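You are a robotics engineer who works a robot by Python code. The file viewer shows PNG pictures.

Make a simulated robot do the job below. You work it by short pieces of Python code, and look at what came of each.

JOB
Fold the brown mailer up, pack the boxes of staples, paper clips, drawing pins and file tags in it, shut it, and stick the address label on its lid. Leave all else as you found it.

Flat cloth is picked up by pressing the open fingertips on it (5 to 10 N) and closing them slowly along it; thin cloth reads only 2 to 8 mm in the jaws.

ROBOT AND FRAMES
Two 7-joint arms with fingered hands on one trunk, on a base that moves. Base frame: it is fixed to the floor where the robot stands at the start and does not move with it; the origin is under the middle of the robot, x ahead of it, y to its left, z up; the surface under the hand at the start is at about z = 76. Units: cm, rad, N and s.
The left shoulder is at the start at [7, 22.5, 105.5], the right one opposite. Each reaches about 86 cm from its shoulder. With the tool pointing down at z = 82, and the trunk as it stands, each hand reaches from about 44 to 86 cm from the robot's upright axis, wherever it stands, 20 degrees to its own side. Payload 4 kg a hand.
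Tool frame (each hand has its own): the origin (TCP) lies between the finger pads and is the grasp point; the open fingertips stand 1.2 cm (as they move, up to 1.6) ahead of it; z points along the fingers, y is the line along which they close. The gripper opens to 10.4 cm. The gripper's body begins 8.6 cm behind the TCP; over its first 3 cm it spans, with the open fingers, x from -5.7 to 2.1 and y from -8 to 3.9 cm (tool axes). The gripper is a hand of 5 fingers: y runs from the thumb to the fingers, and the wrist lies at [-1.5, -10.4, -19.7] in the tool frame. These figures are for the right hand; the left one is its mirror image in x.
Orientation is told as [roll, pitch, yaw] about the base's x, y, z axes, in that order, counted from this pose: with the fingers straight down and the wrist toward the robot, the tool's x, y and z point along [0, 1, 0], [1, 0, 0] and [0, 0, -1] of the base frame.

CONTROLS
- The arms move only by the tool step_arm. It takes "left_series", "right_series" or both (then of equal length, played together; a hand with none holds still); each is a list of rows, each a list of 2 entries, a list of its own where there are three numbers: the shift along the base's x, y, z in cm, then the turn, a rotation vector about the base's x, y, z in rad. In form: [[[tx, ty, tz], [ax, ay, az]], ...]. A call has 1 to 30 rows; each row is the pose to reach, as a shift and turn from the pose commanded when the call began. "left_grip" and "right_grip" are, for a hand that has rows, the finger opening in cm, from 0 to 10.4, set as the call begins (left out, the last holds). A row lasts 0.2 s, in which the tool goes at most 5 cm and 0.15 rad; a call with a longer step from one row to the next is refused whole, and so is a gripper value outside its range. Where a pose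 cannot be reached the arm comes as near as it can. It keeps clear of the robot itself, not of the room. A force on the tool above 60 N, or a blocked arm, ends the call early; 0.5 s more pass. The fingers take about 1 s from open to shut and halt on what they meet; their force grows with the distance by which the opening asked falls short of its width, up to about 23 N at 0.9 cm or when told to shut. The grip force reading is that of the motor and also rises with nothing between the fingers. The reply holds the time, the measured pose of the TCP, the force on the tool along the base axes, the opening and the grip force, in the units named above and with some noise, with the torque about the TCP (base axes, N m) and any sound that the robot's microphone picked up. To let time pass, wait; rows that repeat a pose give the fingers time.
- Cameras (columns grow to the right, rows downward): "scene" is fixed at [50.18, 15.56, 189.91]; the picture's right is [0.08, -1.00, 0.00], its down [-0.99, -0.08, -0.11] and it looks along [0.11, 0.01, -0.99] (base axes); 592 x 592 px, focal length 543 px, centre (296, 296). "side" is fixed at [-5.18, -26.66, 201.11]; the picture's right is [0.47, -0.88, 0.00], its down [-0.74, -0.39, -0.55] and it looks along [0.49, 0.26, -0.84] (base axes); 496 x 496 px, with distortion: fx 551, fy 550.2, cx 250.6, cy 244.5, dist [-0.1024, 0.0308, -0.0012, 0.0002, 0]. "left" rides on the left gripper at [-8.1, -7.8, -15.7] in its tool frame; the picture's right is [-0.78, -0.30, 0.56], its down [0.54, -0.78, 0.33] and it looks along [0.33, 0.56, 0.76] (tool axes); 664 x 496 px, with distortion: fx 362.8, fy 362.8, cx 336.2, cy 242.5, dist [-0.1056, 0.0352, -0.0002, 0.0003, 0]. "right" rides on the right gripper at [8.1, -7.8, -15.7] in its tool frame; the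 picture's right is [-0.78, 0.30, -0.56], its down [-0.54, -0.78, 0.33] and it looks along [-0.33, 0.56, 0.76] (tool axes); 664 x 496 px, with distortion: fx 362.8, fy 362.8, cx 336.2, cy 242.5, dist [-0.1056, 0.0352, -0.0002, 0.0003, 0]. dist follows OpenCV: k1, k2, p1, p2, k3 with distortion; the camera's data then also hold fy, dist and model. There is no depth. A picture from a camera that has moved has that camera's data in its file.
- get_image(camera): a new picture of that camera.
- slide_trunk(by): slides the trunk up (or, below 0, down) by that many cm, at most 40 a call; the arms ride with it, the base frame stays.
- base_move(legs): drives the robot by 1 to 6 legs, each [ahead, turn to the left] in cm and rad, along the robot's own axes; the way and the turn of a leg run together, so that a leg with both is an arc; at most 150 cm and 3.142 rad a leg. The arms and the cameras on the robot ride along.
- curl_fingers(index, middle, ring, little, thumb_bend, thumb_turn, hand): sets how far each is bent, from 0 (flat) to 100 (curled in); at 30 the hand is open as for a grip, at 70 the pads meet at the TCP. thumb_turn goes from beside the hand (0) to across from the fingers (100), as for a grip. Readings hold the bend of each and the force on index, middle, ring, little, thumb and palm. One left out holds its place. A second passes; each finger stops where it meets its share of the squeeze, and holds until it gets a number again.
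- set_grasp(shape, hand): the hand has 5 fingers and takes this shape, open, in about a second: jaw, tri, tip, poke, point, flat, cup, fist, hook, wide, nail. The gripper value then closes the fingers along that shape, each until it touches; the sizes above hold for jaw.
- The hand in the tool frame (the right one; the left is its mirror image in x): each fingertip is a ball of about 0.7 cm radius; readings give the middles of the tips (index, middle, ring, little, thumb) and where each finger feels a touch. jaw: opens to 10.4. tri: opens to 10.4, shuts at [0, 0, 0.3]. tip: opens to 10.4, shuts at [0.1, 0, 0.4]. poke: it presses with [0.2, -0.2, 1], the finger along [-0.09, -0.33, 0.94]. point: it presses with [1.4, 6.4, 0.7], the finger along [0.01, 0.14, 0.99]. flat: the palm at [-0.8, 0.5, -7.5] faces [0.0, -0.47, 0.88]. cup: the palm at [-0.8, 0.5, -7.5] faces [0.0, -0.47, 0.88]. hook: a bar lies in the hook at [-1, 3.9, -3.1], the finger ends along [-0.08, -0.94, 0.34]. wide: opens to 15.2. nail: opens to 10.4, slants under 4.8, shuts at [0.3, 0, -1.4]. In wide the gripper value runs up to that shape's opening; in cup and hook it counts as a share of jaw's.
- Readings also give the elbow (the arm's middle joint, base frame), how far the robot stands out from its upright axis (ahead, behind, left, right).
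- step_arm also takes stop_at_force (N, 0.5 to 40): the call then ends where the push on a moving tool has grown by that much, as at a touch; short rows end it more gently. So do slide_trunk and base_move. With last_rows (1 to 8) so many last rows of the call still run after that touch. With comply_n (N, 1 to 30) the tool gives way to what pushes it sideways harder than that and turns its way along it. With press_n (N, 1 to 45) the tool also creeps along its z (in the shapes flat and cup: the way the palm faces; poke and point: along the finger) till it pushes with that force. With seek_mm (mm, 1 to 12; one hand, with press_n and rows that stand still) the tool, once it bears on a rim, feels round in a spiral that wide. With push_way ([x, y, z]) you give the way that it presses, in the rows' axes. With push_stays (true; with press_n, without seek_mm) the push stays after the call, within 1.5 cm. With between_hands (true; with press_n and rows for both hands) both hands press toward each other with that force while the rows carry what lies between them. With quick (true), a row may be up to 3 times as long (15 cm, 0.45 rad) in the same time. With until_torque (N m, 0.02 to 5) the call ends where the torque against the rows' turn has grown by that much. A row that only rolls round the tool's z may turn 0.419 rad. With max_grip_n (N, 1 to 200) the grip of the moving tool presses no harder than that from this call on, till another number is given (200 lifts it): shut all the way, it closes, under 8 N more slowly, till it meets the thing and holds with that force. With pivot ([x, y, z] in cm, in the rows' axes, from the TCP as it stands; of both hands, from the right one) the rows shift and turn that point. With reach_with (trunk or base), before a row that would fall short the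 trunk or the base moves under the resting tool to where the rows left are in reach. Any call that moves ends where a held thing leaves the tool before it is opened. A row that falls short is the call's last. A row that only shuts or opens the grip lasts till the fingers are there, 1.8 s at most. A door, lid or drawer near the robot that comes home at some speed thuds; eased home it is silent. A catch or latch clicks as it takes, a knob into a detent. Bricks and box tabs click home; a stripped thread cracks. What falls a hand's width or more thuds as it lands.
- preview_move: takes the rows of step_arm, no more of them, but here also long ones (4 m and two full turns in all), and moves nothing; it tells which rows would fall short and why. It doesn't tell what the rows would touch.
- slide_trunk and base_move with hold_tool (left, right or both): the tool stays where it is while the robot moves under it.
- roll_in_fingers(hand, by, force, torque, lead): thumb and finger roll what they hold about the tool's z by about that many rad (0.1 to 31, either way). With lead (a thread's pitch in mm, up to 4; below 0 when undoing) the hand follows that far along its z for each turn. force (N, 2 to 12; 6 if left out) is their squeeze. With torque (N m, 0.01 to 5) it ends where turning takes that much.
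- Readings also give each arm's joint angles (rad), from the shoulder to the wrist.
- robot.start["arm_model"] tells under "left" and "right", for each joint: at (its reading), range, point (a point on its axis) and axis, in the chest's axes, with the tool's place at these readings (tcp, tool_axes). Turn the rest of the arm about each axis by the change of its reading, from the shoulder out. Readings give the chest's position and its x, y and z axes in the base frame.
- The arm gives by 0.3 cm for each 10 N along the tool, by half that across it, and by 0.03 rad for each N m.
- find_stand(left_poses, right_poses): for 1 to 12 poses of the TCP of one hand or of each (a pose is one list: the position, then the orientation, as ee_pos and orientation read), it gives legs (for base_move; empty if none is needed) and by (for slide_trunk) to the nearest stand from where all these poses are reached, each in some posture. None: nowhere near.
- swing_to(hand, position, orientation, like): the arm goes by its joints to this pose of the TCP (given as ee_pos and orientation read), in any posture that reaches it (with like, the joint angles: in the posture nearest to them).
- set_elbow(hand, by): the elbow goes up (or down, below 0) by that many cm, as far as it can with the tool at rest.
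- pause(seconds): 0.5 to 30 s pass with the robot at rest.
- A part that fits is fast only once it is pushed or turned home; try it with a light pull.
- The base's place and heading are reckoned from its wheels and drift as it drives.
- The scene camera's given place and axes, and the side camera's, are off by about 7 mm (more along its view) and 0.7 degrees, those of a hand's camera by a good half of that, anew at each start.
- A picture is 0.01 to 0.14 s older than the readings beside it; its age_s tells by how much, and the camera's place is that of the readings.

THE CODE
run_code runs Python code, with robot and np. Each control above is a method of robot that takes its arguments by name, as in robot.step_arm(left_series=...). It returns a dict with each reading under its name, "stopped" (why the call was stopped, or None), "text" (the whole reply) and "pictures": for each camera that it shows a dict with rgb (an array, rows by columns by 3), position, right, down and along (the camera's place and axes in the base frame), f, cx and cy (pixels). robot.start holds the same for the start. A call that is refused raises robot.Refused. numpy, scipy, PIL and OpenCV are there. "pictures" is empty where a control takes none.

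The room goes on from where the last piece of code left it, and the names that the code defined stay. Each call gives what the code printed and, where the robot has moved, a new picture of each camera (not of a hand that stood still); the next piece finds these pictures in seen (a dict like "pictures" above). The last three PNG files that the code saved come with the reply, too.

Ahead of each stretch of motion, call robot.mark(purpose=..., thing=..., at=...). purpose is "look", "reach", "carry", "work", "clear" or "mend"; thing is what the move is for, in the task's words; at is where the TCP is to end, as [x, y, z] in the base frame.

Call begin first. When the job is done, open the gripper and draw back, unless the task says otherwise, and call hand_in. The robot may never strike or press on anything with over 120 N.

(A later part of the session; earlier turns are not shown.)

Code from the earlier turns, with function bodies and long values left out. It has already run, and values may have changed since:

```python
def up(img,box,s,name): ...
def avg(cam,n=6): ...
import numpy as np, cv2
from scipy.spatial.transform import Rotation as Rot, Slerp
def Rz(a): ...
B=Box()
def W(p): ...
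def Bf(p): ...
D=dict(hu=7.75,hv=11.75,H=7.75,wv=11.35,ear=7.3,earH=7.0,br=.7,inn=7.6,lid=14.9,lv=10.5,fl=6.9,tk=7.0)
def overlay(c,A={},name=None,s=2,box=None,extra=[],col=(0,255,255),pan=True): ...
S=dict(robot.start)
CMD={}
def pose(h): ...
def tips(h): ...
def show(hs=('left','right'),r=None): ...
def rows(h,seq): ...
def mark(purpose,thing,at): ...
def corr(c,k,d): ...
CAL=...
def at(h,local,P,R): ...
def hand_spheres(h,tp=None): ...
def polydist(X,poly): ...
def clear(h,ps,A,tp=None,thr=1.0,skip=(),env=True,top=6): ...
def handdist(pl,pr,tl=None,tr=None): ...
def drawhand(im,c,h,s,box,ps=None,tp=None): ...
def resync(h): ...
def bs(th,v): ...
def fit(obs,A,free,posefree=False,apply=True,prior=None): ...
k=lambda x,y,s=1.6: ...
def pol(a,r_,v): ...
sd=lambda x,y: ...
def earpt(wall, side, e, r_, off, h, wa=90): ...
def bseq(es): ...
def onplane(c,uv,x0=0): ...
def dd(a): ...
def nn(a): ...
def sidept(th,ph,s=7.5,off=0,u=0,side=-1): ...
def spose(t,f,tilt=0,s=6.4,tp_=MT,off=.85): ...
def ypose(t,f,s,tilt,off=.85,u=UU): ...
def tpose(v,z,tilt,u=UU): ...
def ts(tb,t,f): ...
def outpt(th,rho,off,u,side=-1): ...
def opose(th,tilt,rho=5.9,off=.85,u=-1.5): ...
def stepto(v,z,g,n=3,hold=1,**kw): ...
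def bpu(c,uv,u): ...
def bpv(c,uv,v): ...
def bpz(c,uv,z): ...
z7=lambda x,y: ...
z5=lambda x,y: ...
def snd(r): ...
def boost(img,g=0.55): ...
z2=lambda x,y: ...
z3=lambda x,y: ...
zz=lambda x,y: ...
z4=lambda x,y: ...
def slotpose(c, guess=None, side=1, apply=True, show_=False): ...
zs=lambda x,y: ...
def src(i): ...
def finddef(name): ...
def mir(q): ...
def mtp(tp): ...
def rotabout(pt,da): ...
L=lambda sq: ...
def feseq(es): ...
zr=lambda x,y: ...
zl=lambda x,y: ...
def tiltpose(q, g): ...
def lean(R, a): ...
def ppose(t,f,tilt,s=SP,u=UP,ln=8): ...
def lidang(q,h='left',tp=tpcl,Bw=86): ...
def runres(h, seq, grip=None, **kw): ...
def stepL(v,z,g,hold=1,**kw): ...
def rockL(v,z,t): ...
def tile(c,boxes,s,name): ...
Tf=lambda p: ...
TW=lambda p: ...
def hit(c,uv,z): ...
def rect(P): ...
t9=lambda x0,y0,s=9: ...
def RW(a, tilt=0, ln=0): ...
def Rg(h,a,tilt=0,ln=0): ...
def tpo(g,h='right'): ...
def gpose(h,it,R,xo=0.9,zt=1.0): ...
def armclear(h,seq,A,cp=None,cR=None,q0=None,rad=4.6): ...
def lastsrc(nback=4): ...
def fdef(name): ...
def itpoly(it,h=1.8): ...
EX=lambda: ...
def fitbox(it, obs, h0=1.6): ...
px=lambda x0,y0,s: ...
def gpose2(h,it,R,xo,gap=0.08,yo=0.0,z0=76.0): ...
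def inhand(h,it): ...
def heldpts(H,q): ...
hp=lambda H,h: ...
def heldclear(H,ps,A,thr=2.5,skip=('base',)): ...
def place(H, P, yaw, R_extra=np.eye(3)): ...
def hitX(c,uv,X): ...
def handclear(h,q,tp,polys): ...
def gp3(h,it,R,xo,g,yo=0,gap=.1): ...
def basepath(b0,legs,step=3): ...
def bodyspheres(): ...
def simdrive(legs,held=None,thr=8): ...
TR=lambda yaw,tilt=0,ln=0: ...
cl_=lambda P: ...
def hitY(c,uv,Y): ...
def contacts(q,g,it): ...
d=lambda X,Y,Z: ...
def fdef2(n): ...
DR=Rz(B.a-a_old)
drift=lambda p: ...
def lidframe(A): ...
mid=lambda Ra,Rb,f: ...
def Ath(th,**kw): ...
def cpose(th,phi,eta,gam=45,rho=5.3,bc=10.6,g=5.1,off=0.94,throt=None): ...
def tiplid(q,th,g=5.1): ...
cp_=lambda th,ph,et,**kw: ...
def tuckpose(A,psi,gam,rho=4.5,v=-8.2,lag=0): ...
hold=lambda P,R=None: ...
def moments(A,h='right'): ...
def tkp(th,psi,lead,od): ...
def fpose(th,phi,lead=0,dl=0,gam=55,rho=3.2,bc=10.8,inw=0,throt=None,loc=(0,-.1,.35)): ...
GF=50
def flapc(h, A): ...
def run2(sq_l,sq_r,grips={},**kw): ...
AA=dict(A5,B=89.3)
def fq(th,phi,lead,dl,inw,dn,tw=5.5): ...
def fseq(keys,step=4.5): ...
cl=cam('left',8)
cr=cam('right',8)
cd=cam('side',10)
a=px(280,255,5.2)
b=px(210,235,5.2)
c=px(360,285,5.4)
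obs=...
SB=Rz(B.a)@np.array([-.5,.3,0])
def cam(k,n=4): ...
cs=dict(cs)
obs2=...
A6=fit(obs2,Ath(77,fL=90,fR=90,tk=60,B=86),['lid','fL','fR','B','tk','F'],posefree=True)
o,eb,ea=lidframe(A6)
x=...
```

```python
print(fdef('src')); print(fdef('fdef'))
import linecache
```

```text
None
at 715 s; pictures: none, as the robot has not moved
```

```python
for n in ['panels','cam','clear','handclear','handdist','armclear','tpo','at','RB','hit','tri','fitbox','up','boost','px','simdrive','mid']:
    print('##',n); print(fdef(n))
print(A6,AA,GF,B.o,np.degrees(B.a)); show()
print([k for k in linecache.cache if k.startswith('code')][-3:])
cs={k_:cam(k_,3) for k_ in ('left','right','scene','side')}
overlay(cs['left'],A6,'a.png',1.5); overlay(cs['right'],A6,'b.png',1.5); overlay(cs['scene'],A6,'c.png',2,pan=True)
```

```text
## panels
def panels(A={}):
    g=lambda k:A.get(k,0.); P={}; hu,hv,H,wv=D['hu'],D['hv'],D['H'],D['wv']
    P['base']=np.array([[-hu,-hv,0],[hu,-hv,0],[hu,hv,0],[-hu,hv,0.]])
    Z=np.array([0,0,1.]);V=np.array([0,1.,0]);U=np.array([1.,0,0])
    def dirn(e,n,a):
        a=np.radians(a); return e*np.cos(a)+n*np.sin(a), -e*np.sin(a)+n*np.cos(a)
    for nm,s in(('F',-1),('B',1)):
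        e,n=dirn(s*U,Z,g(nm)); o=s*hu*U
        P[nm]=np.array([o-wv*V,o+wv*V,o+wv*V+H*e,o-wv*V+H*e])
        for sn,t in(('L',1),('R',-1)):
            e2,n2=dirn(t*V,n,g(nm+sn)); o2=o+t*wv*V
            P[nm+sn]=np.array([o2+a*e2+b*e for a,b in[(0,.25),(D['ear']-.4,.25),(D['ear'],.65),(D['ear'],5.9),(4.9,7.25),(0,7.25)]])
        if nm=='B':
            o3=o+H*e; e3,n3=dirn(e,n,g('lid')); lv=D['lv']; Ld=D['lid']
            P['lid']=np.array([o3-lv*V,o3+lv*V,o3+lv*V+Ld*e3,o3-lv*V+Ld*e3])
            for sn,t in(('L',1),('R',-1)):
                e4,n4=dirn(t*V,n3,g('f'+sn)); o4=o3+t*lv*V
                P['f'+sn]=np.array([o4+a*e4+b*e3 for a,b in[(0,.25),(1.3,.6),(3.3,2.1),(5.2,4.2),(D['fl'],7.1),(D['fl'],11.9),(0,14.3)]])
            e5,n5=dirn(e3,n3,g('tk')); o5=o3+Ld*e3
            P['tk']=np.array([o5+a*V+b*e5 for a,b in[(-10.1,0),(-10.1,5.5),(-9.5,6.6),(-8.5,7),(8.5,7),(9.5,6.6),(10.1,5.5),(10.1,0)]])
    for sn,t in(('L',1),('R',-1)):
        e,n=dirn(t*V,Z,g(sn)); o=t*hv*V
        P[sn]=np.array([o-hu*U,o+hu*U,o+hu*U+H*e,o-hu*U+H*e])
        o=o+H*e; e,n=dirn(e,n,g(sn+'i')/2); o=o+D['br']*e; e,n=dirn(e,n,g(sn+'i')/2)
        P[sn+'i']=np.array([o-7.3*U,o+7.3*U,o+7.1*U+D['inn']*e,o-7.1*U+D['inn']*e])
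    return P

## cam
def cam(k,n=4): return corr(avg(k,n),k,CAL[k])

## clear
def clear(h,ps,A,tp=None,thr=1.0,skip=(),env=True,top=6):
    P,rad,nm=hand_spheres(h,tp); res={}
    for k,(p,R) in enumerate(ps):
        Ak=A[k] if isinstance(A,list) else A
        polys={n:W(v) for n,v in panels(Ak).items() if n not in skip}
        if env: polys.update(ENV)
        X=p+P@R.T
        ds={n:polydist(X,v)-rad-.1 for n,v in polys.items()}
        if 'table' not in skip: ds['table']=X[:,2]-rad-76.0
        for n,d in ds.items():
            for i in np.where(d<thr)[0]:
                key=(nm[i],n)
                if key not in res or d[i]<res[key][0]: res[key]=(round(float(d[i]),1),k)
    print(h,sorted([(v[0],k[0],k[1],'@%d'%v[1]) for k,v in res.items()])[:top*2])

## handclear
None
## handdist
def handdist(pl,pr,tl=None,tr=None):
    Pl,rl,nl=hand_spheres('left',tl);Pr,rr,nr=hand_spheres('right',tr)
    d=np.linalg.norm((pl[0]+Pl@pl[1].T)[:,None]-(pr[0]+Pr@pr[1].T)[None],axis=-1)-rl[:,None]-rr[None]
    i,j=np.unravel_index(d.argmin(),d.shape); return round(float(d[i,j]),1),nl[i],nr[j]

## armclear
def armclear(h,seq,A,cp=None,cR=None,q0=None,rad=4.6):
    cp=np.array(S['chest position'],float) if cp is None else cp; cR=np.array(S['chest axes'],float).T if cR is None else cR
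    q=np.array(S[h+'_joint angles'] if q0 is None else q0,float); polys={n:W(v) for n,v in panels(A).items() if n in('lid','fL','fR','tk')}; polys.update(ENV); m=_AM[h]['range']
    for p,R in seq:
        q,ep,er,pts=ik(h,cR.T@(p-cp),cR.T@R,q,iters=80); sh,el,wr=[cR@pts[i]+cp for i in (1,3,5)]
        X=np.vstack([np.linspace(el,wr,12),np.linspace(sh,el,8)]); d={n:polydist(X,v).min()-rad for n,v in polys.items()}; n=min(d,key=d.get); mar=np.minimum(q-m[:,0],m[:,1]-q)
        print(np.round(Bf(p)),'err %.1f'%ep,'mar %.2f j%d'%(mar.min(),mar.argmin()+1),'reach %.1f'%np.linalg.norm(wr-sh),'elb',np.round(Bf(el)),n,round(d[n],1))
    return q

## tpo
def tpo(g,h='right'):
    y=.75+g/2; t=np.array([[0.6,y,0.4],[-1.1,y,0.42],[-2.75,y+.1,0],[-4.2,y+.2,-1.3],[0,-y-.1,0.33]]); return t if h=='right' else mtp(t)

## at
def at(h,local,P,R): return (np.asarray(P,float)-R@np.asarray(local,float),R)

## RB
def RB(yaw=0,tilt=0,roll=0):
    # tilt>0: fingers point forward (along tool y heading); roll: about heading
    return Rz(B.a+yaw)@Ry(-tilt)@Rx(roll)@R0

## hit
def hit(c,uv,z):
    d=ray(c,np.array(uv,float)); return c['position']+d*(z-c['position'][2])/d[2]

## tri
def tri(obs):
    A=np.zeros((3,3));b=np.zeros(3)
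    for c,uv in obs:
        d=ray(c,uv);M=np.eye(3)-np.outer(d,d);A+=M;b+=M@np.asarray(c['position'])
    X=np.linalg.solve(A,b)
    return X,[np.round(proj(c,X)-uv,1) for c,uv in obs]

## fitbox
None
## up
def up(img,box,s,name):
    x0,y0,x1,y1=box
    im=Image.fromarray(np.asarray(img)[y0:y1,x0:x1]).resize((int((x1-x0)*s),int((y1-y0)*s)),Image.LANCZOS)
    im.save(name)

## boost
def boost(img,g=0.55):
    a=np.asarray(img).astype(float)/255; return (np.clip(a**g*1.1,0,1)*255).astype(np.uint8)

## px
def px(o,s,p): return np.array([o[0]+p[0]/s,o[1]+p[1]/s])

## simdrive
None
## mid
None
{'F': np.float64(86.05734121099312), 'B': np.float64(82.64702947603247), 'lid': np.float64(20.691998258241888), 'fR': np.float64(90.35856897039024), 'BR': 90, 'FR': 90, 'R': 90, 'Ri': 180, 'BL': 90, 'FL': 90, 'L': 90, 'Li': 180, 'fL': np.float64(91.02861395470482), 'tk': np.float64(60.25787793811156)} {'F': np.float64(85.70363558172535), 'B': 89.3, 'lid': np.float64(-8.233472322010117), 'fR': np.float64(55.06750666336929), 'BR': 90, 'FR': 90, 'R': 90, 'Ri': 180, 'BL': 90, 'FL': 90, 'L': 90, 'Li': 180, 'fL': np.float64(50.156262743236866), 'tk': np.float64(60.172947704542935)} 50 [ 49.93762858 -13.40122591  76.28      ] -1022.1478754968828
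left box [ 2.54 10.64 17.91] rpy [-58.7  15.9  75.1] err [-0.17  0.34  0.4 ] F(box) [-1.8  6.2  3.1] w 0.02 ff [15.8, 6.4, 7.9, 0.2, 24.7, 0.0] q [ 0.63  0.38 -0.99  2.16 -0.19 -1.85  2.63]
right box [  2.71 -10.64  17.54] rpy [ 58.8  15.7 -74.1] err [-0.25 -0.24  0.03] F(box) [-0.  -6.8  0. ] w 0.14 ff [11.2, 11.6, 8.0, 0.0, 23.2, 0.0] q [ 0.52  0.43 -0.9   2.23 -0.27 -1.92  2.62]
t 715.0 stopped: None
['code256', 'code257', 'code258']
at 715 s; pictures: a.png, b.png, c.png
```

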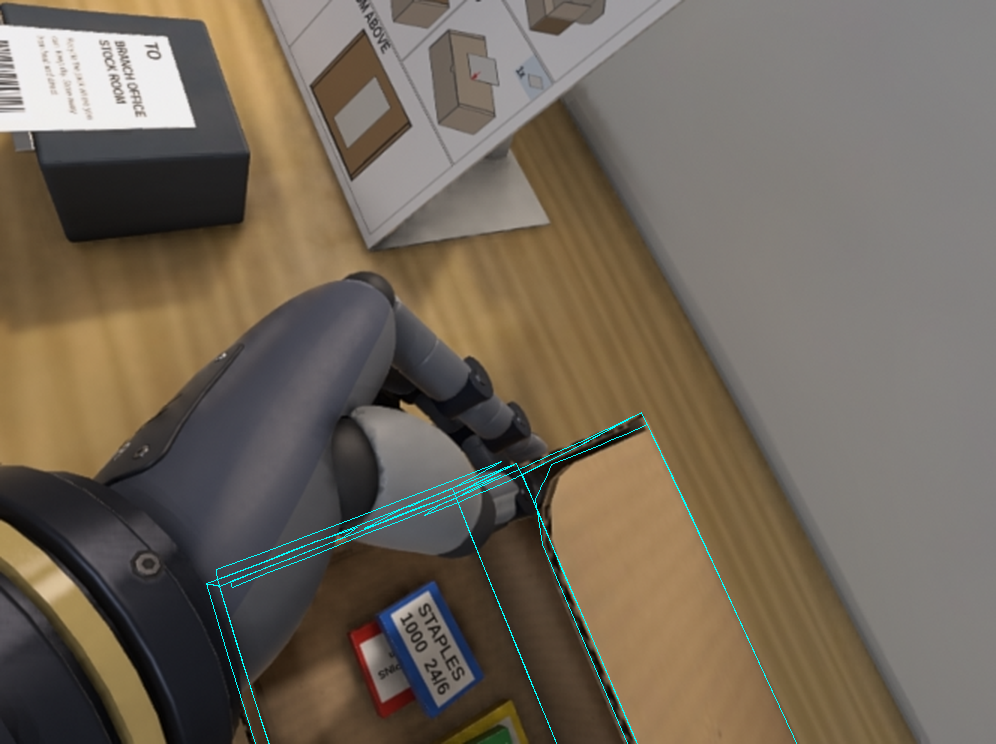

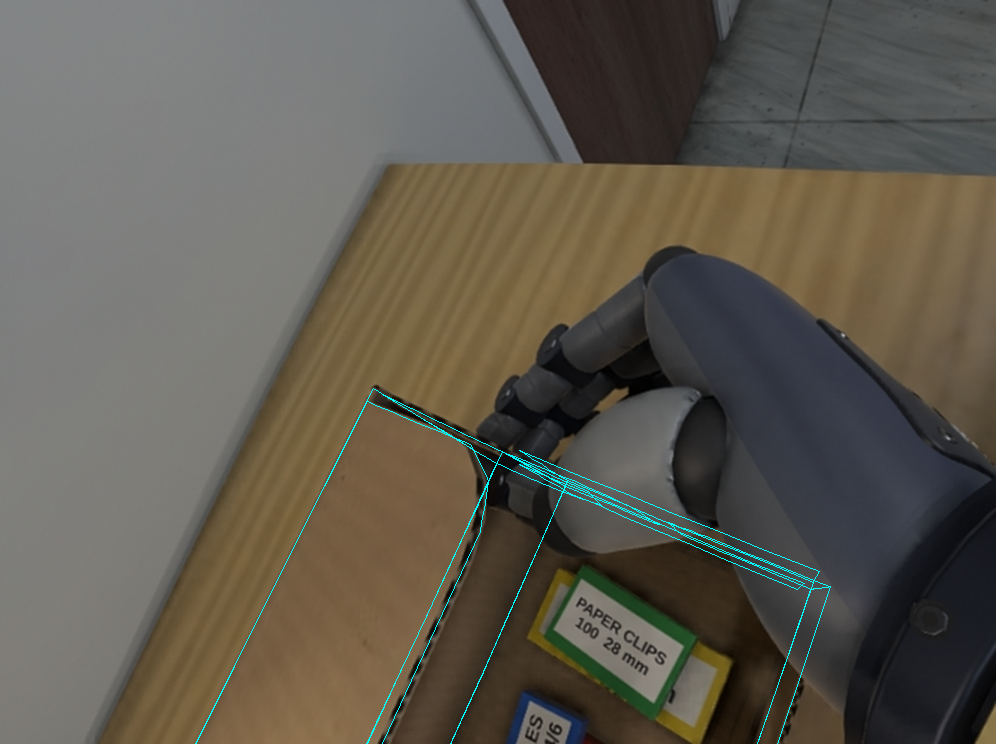

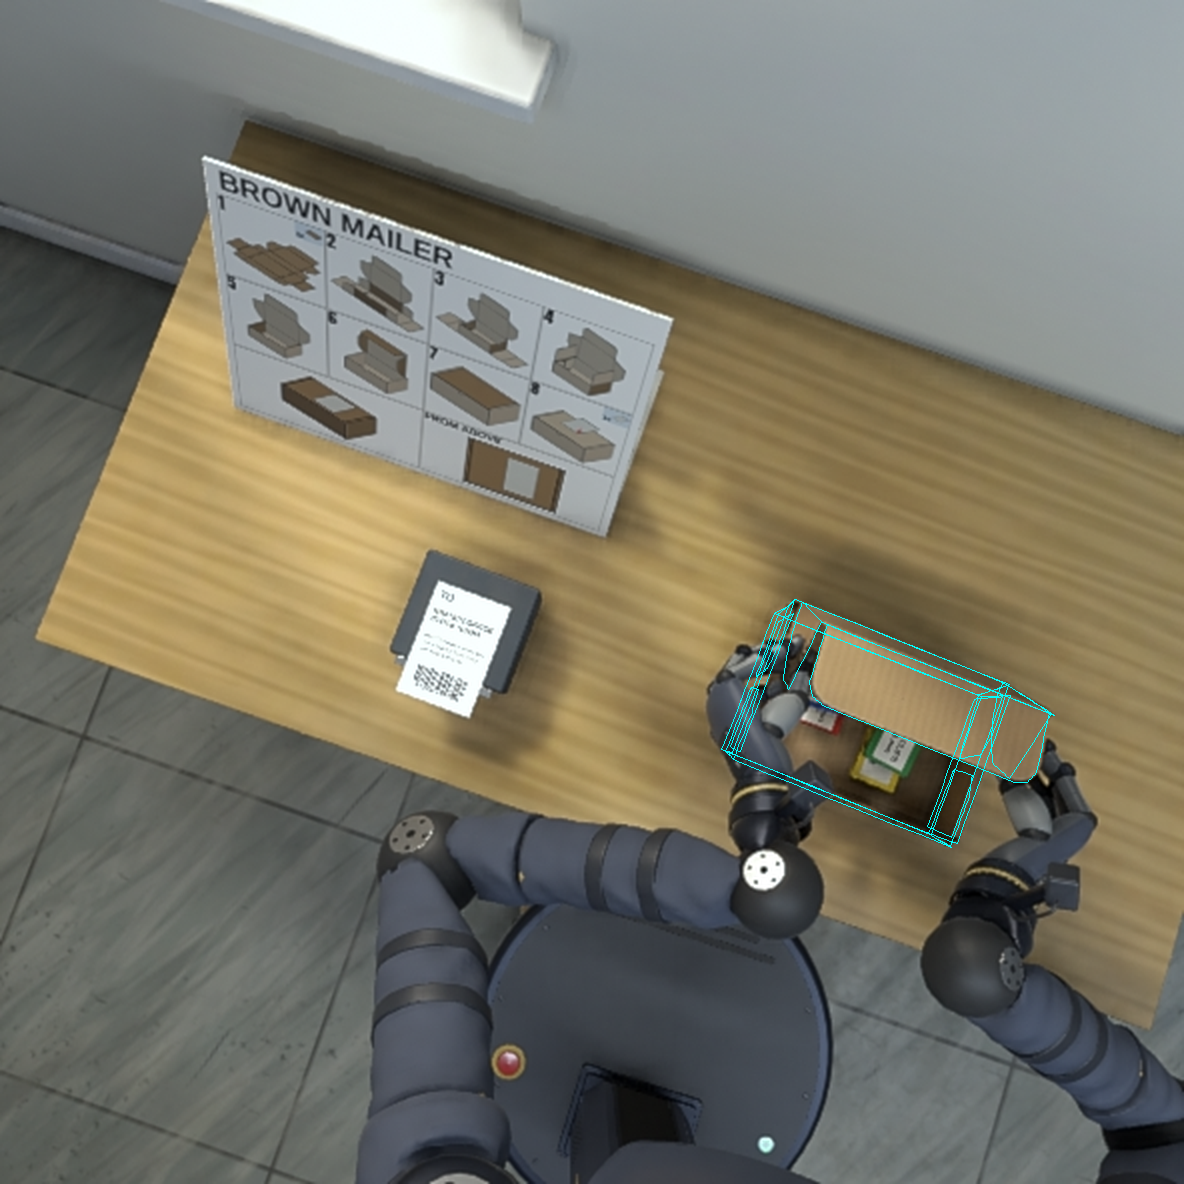

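```python
AA=dict(A6); th0=180-AA['B']-AA['lid']; Q0={h:(CMD[h][0].copy(),CMD[h][1].copy()) for h in('left','right')}
def fl(h,th,dp,do,dn=0,du=0,lagr=0):
    o,eb,ea=lidframe(Ath(th0)); s=1 if h=='left' else -1; V=np.array([0,1.,0]); Rb=Rz(B.a)
    p=Bf(Q0[h][0]); R=Rb.T@Q0[h][1]; loc=np.array([0,-.05,.35]); P=p+R@loc
    ax=np.cross(s*V,ea); c=o+s*10.55*V
    P=c+Rot.from_rotvec(ax*np.radians(dp)).apply(P-c); R=Rot.from_rotvec(ax*np.radians(do)).as_matrix()@R
    P=o+Rot.from_rotvec(V*np.radians(th-th0)).apply(P-o); R=Rot.from_rotvec(V*np.radians(th-th0+lagr)).as_matrix()@R
    return at(h,loc,W(P+[du,0,-dn]),Rb@R)
print(th0)
keys=[(74,3,1.5),(71,6,3),(68,7,3.5),(65,7,3.5),(62,7,3.5),(59,7,3.5),(56,7,3.5),(53,6,3),(50,5,2.5),(47,4,2)]
sl=[fl('left',*k_) for k_ in keys]; sr=[fl('right',*k_) for k_ in keys]
for a_,b_ in zip(sl,sr): print(np.round(Bf(a_[0]),2),np.round(Bf(b_[0]),2),handdist(a_,b_,np.array(S['left_fingertips']),np.array(S['right_fingertips'])))
r=robot.preview_move(left_series=rows('left',sl),right_series=rows('right',sr)); print(r['text'][:500])
armclear('right',sr[::3],Ath(55,fL=95,fR=95)); armclear('left',sl[::3],Ath(55,fL=95,fR=95))
As=[Ath(k_[0],fL=91+k_[1],fR=91+k_[1]) for k_ in keys]
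clear('right',sr,As,np.array(S['right_fingertips']),skip=('fR',)); clear('left',sl,As,np.array(S['left_fingertips']),skip=('fL',))
print(D)
```

```text
76.66097226572563
[ 2.28 10.12 17.22] [  2.53 -10.23  17.23] (6.7, 'wrist', 'wrist')
[ 1.82  9.95 16.89] [  2.06 -10.06  16.91] (5.5, 'wrist', 'wrist')
[ 1.36  9.89 16.52] [  1.59 -10.01  16.55] (5.2, 'wrist', 'wrist')
[ 0.9   9.89 16.12] [  1.14 -10.01  16.17] (5.2, 'wrist', 'wrist')
[ 0.47  9.89 15.7 ] [  0.7  -10.01  15.76] (5.2, 'wrist', 'wrist')
[ 0.06  9.89 15.26] [  0.29 -10.01  15.33] (5.2, 'wrist', 'wrist')
[-0.33  9.89 14.8 ] [ -0.11 -10.01  14.88] (5.2, 'wrist', 'wrist')
[-0.7   9.95 14.31] [ -0.48 -10.06  14.41] (5.5, 'wrist', 'wrist')
[-1.05 10.   13.8 ] [ -0.83 -10.12  13.91] (5.9, 'wrist', 'wrist')
[-1.37 10.06 13.28] [ -1.15 -10.17  13.4 ] (6.3, 'wrist', 'wrist')
every row is in reach
left fingertips at the last pose, as now bent (base frame): [[52.3, -3.3, 90.2], [52.3, -3.3, 88.6], [51.7, -3.1, 86.9], [50.4, -3.0, 85.7], [51.4, -4.3, 89.8]]
right fingertips at the last pose, as now bent (base frame): [[46.0, -23.2, 90.0], [45.9, -23.3, 88.4], [45.5, -23.1, 86.8], [44.2, -22.5, 85.3], [45.8, -21.8, 89.7]]
[  3. -10.  17.] err 0.0 mar 0.28 j4 reach 31.9 elb [-34. -25.   8.] tk 8.9
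[  1. -10.  16.] err 0.0 mar 0.30 j4 reach 32.2 elb [-42. -22.   7.] tk 9.2
[ -0. -10.  15.] err 0.0 mar 0.35 j4 reach 33.5 elb [-47. -22.   8.] tk 10.6
[ -1. -10.  13.] err 0.0 mar 0.20 j7 reach 35.9 elb [-49. -23.   8.] tk 12.8
[ 2. 10. 17.] err 0.0 mar 0.36 j4 reach 33.9 elb [-35.  24.   9.] tk 9.0
[ 1. 10. 16.] err 0.0 mar 0.36 j4 reach 34.0 elb [-42.  21.   7.] tk 9.3
[-0. 10. 15.] err 0.0 mar 0.38 j2 reach 35.1 elb [-48.  20.   7.] tk 10.7
[-1. 10. 13.] err 0.0 mar 0.26 j7 reach 37.2 elb [-51.  19.   8.] tk 13.0
right [(0.4, 'little', 'R', '@9'), (0.4, 'littletip', 'R', '@9'), (0.5, 'little', 'FR', '@9'), (0.5, 'littletip', 'FR', '@9'), (0.5, 'littletip', 'Ri', '@9'), (0.7, 'little', 'Ri', '@9')]
left [(0.2, 'little', 'L', '@9'), (0.3, 'littletip', 'L', '@9'), (0.4, 'little', 'FL', '@9'), (0.4, 'little', 'Li', '@9'), (0.4, 'littletip', 'FL', '@9'), (0.4, 'littletip', 'Li', '@9')]
{'hu': 7.7, 'hv': 11.7, 'H': 7.7, 'wv': 11.3, 'ear': 7.2, 'earH': 7.0, 'br': 0.7, 'inn': 7.5, 'lid': 14.75, 'lv': 10.55, 'fl': 6.9, 'tk': 7.0, 't': 0.28}
at 715 s; pictures: scene, side
```

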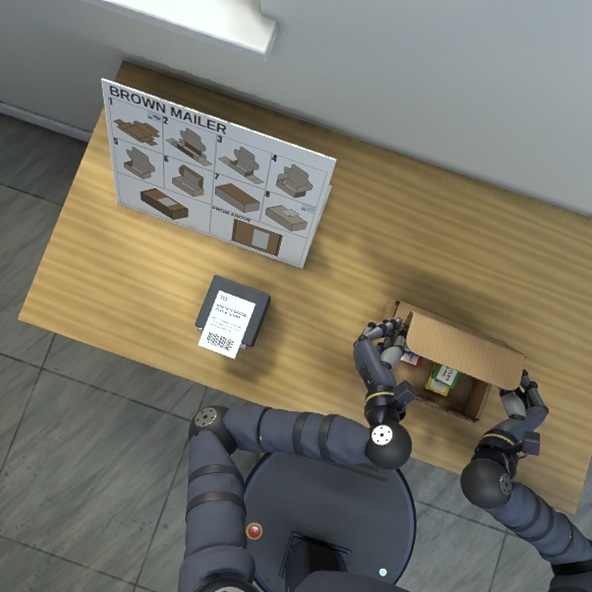

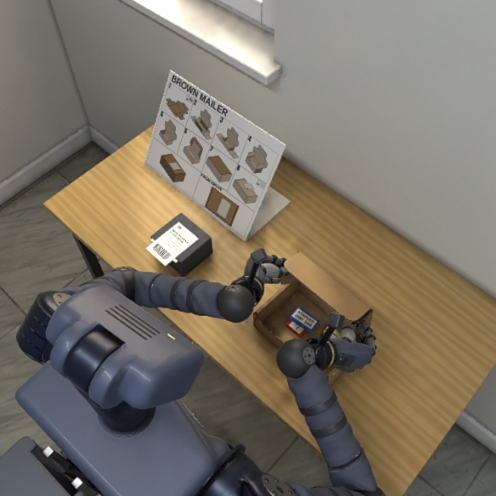

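```python
mark('work','lid and side flaps of the mailer',sr[5][0])
r=run2(sl[:6]+[sl[5]],sr[:6]+[sr[5]],stop_at_force=14); show(); print(snd(r))
for h in('left','right'): moments(Ath(59),h)
cs={k_:cam(k_,3) for k_ in ('left','right','scene','side')}
A=Ath(59,fL=97,fR=97)
overlay(cs['left'],A,'a.png',1.5); overlay(cs['right'],A,'b.png',1.5); overlay(cs['side'],A,'c.png',5,box=(220,220,420,420))
```

```text
left box [-0.13 10.29 15.56] rpy [-76.9  12.7  74.2] err [-0.18  0.4   0.3 ] F(box) [-0.6  7.9  1.1] w 0.02 ff [17.4, 6.8, 5.1, 0.0, 22.2, 0.1] q [ 0.33  0.37 -1.03  2.14 -0.73 -1.6   2.8 ]
right box [ -0.03 -10.2   15.43] rpy [ 77.1  12.5 -73.2] err [-0.32 -0.19  0.1 ] F(box) [ 0.2 -7.9 -0.5] w 0.14 ff [11.8, 11.1, 5.5, 0.1, 20.6, 0.0] q [ 0.22  0.39 -0.95  2.19 -0.82 -1.64  2.8 ]
t 717.1 stopped: None
[]
theta 59.0 tk 60.3 F [-1.1  6.2  2.6] T [29. 15. 37.] {'tuck': 22.9, 'lid': 29.2, 'base': 18.3}
theta 59.0 tk 60.3 F [-0.3 -7.4  1.3] T [-43.  12. -43.] {'tuck': 15.6, 'lid': 21.2, 'base': 17.3}
at 717 s; pictures: scene, right, left, side, a.png, b.png, c.png
```

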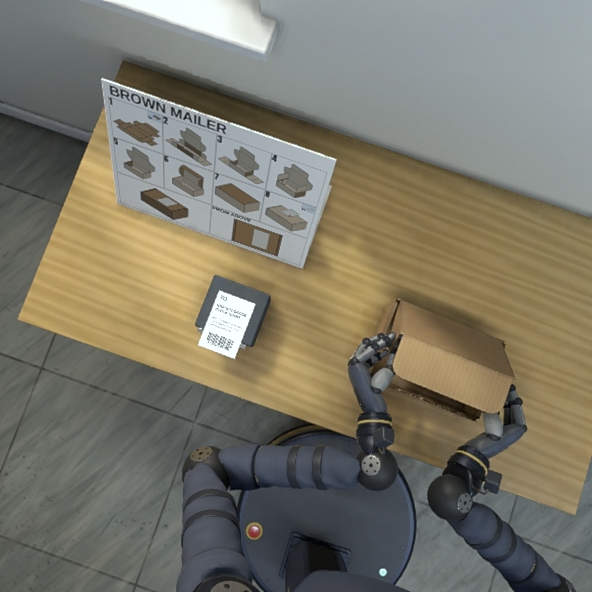

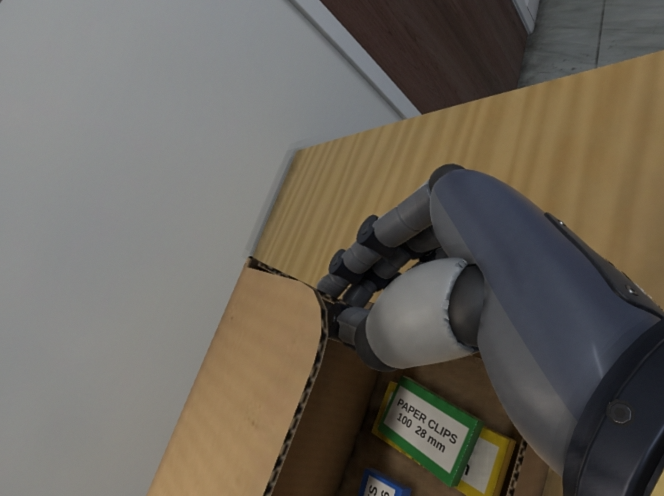

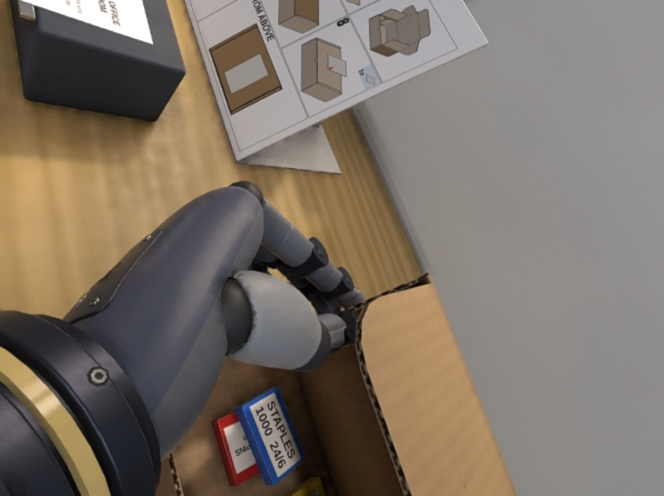

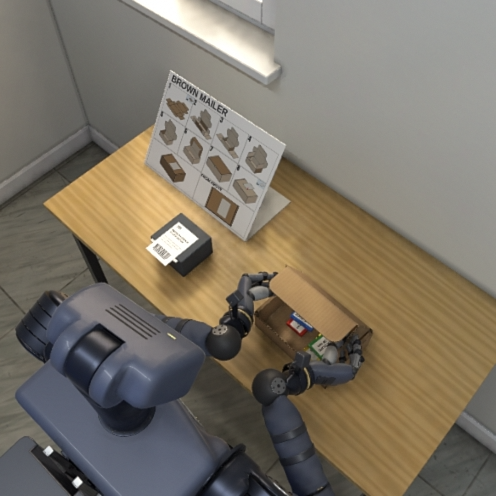

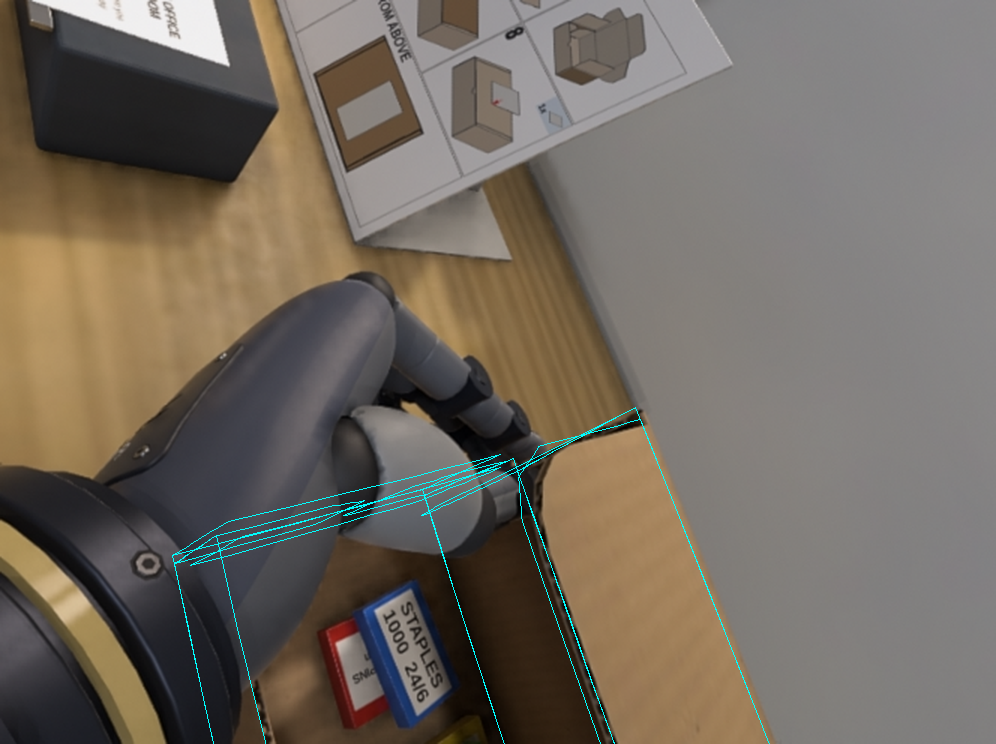

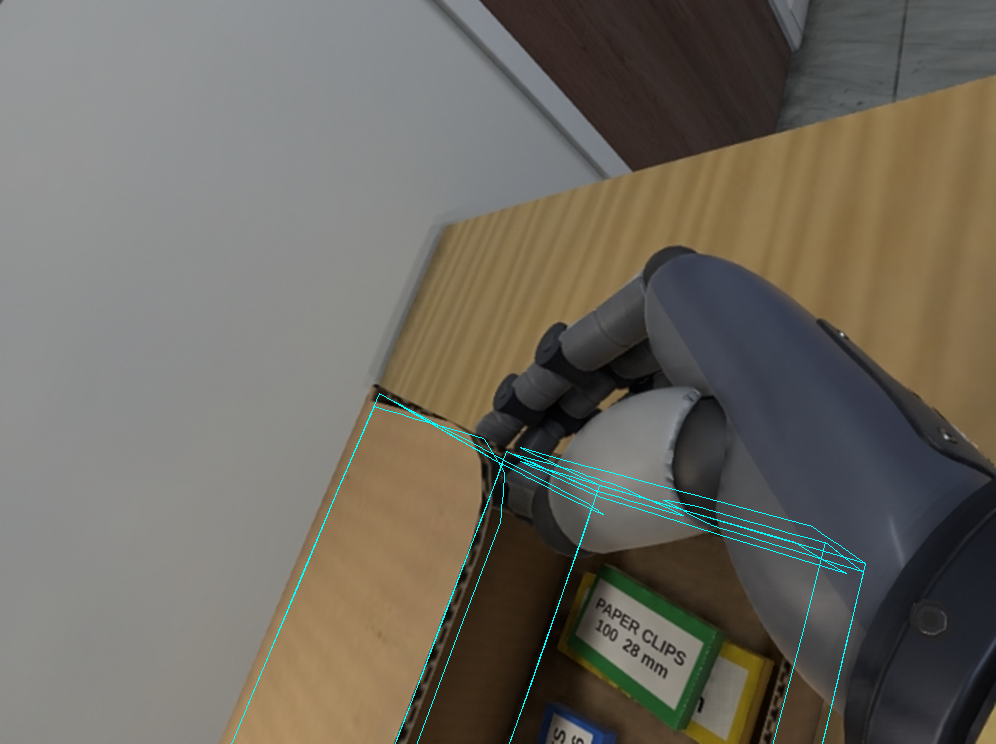

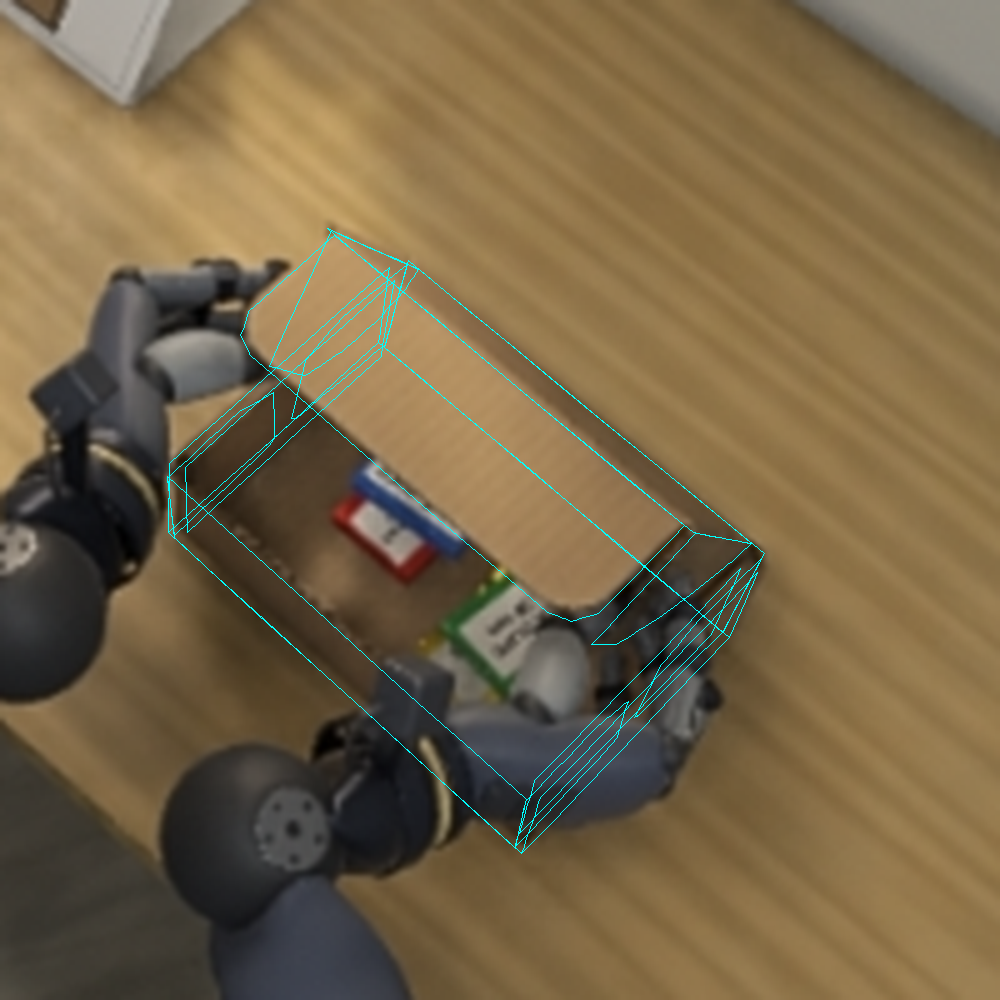

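```python
keys2=[(56,7.5,3.5),(53,7.5,3.5),(50,7,3.5),(47,6.5,3)]
sl=[fl('left',*k_,lagr=lg) for k_,lg in zip(keys2,(0,.5,1,1.5))]; sr=[fl('right',*k_,lagr=lg) for k_,lg in zip(keys2,(0,.5,1,1.5))]
mark('work','lid and side flaps of the mailer',sr[-1][0])
r=run2(sl+[sl[-1]]*2,sr+[sr[-1]]*2,stop_at_force=12); show(); print(snd(r))
for h in('left','right'): moments(Ath(47),h)
cs={k_:cam(k_,3) for k_ in ('left','right','scene','side')}
A=Ath(48,fL=95,fR=95)
overlay(cs['left'],A,'a.png',1.5); overlay(cs['right'],A,'b.png',1.5); up(boost(cs['scene']['rgb'],.75),(340,270,540,470),5,'c.png')
```

```text
left box [-1.37 10.35 13.67] rpy [-87.4   9.4  71.9] err [-0.03  0.43  0.36] F(box) [-0.8  7.3  3.2] w 0.02 ff [18.0, 6.3, 4.0, 0.0, 21.9, 0.1] q [ 0.15  0.36 -1.    2.05 -1.04 -1.37  2.98]
right box [ -1.5  -10.4   13.57] rpy [ 87.    8.8 -70.9] err [-0.37 -0.36  0.15] F(box) [-0.7 -7.   0.3] w 0.14 ff [12.9, 11.1, 4.3, 0.0, 20.5, 0.1] q [ 0.06  0.38 -0.92  2.09 -1.12 -1.44  2.97]
t 718.6 stopped: None
[]
theta 47.0 tk 60.3 F [-0.3  7.8  3. ] T [19.  1. 39.] {'tuck': 2.1, 'lid': 28.9, 'base': 23.9}
theta 47.0 tk 60.3 F [ 0.  -7.7 -0.4] T [-31.   1. -52.] {'tuck': 0.5, 'lid': -3.9, 'base': -3.3}
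at 719 s; pictures: scene, right, left, side, a.png, b.png, c.png
```

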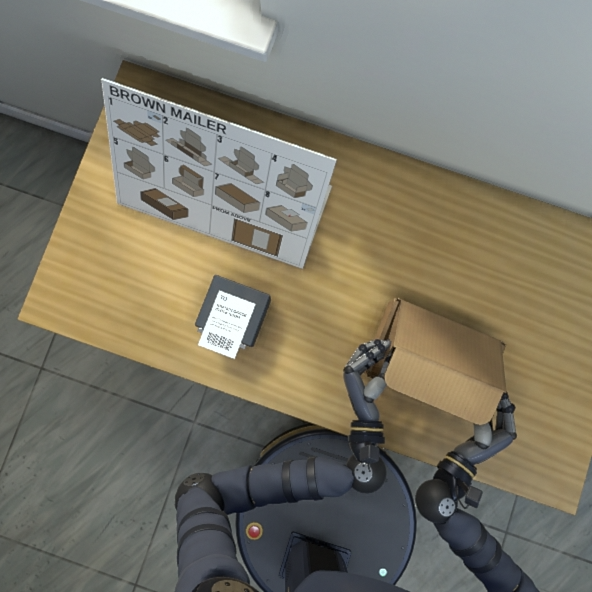

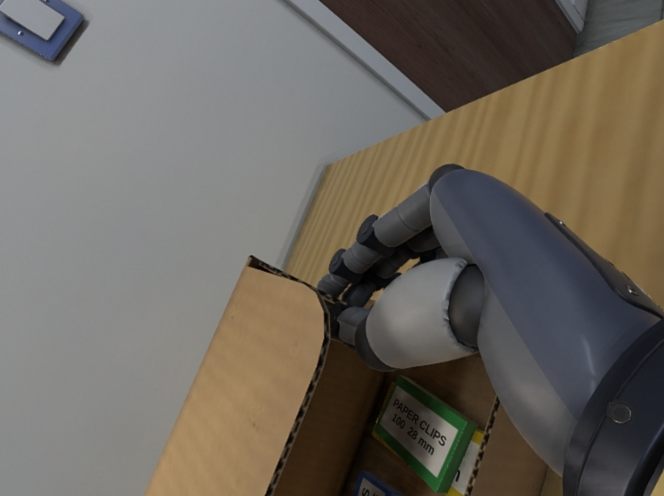

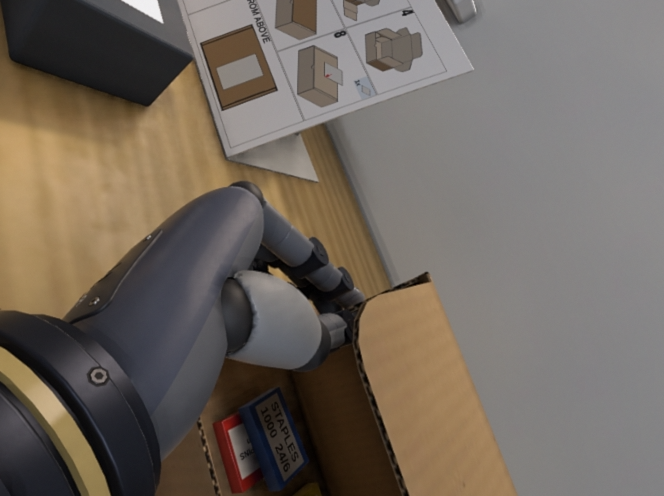

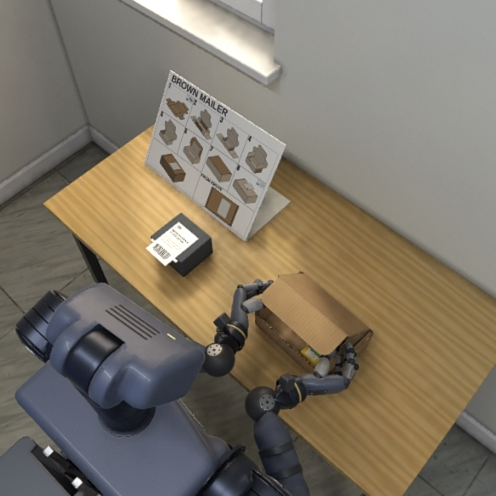

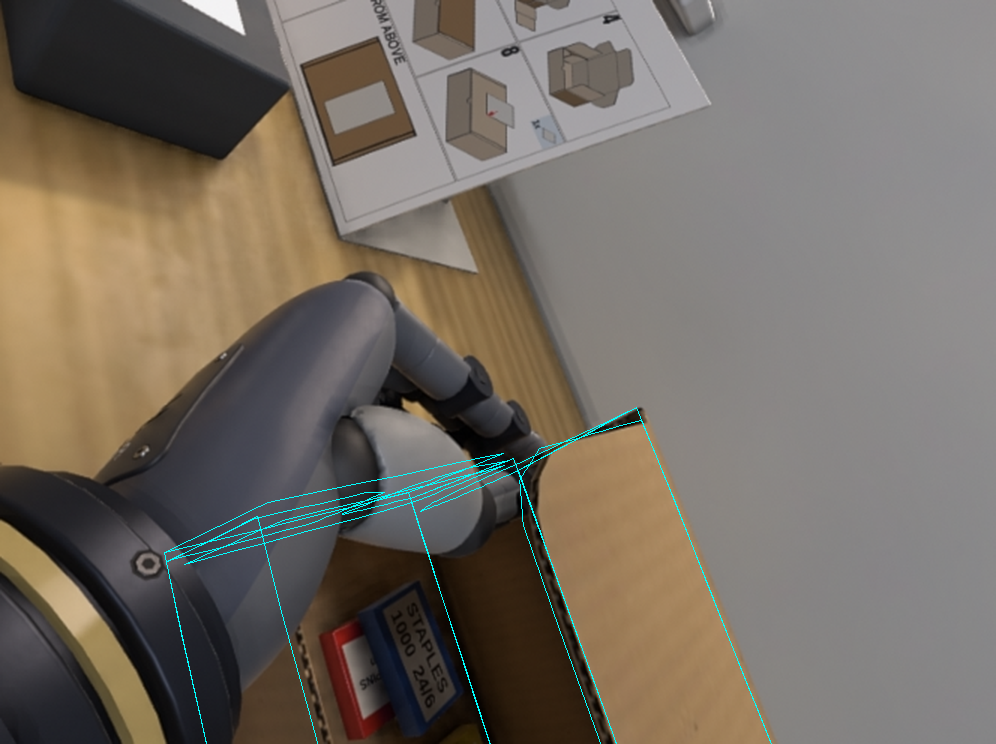

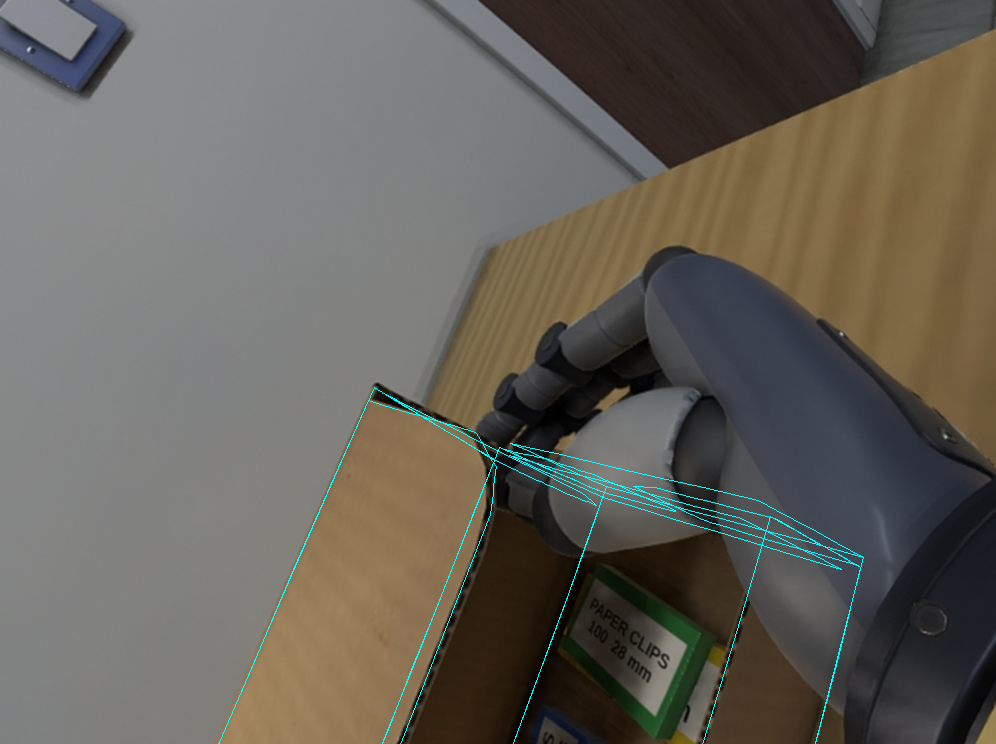

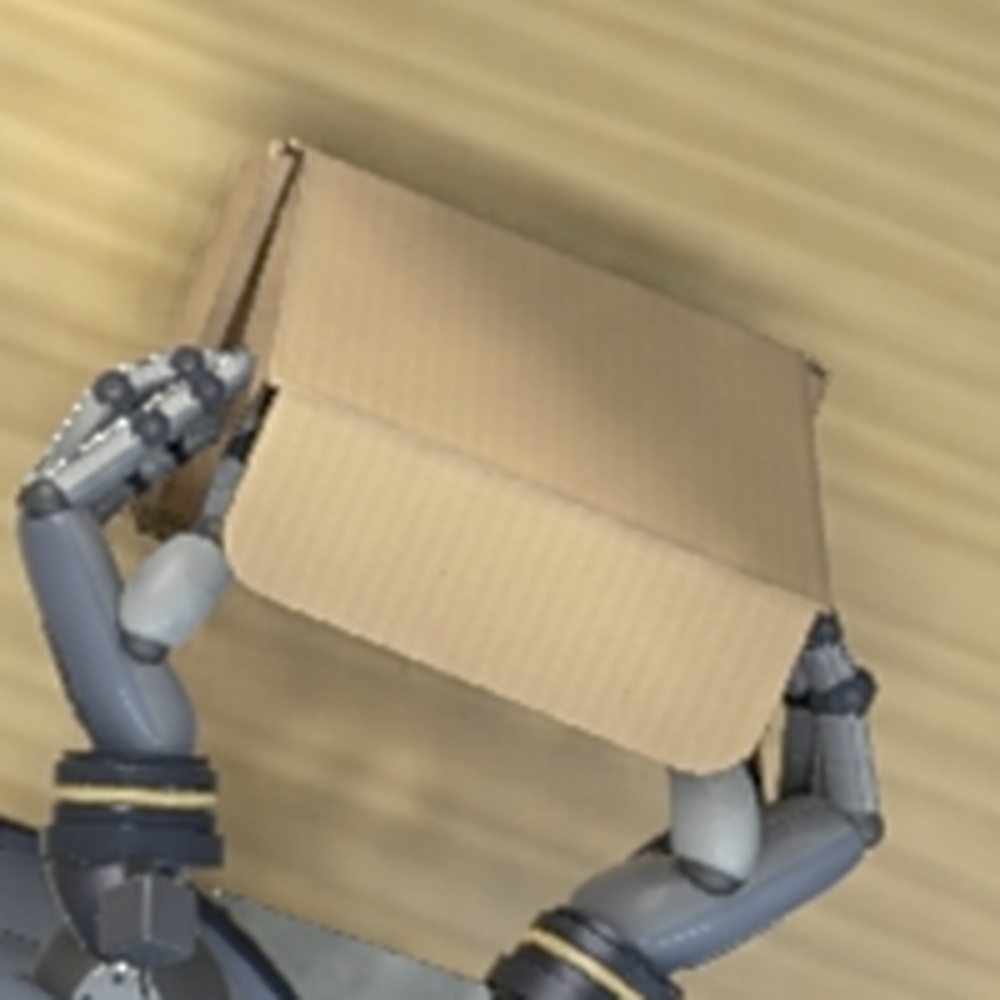

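```python
overlay(cs['scene'],A,'a.png',5,box=(340,270,540,470)); up(boost(cs['side']['rgb'],.7),(230,240,390,400),6,'b.png'); overlay(cs['side'],A,'c.png',6,box=(230,240,390,400))
```

```text
at 719 s; pictures: a.png, b.png, c.png
```

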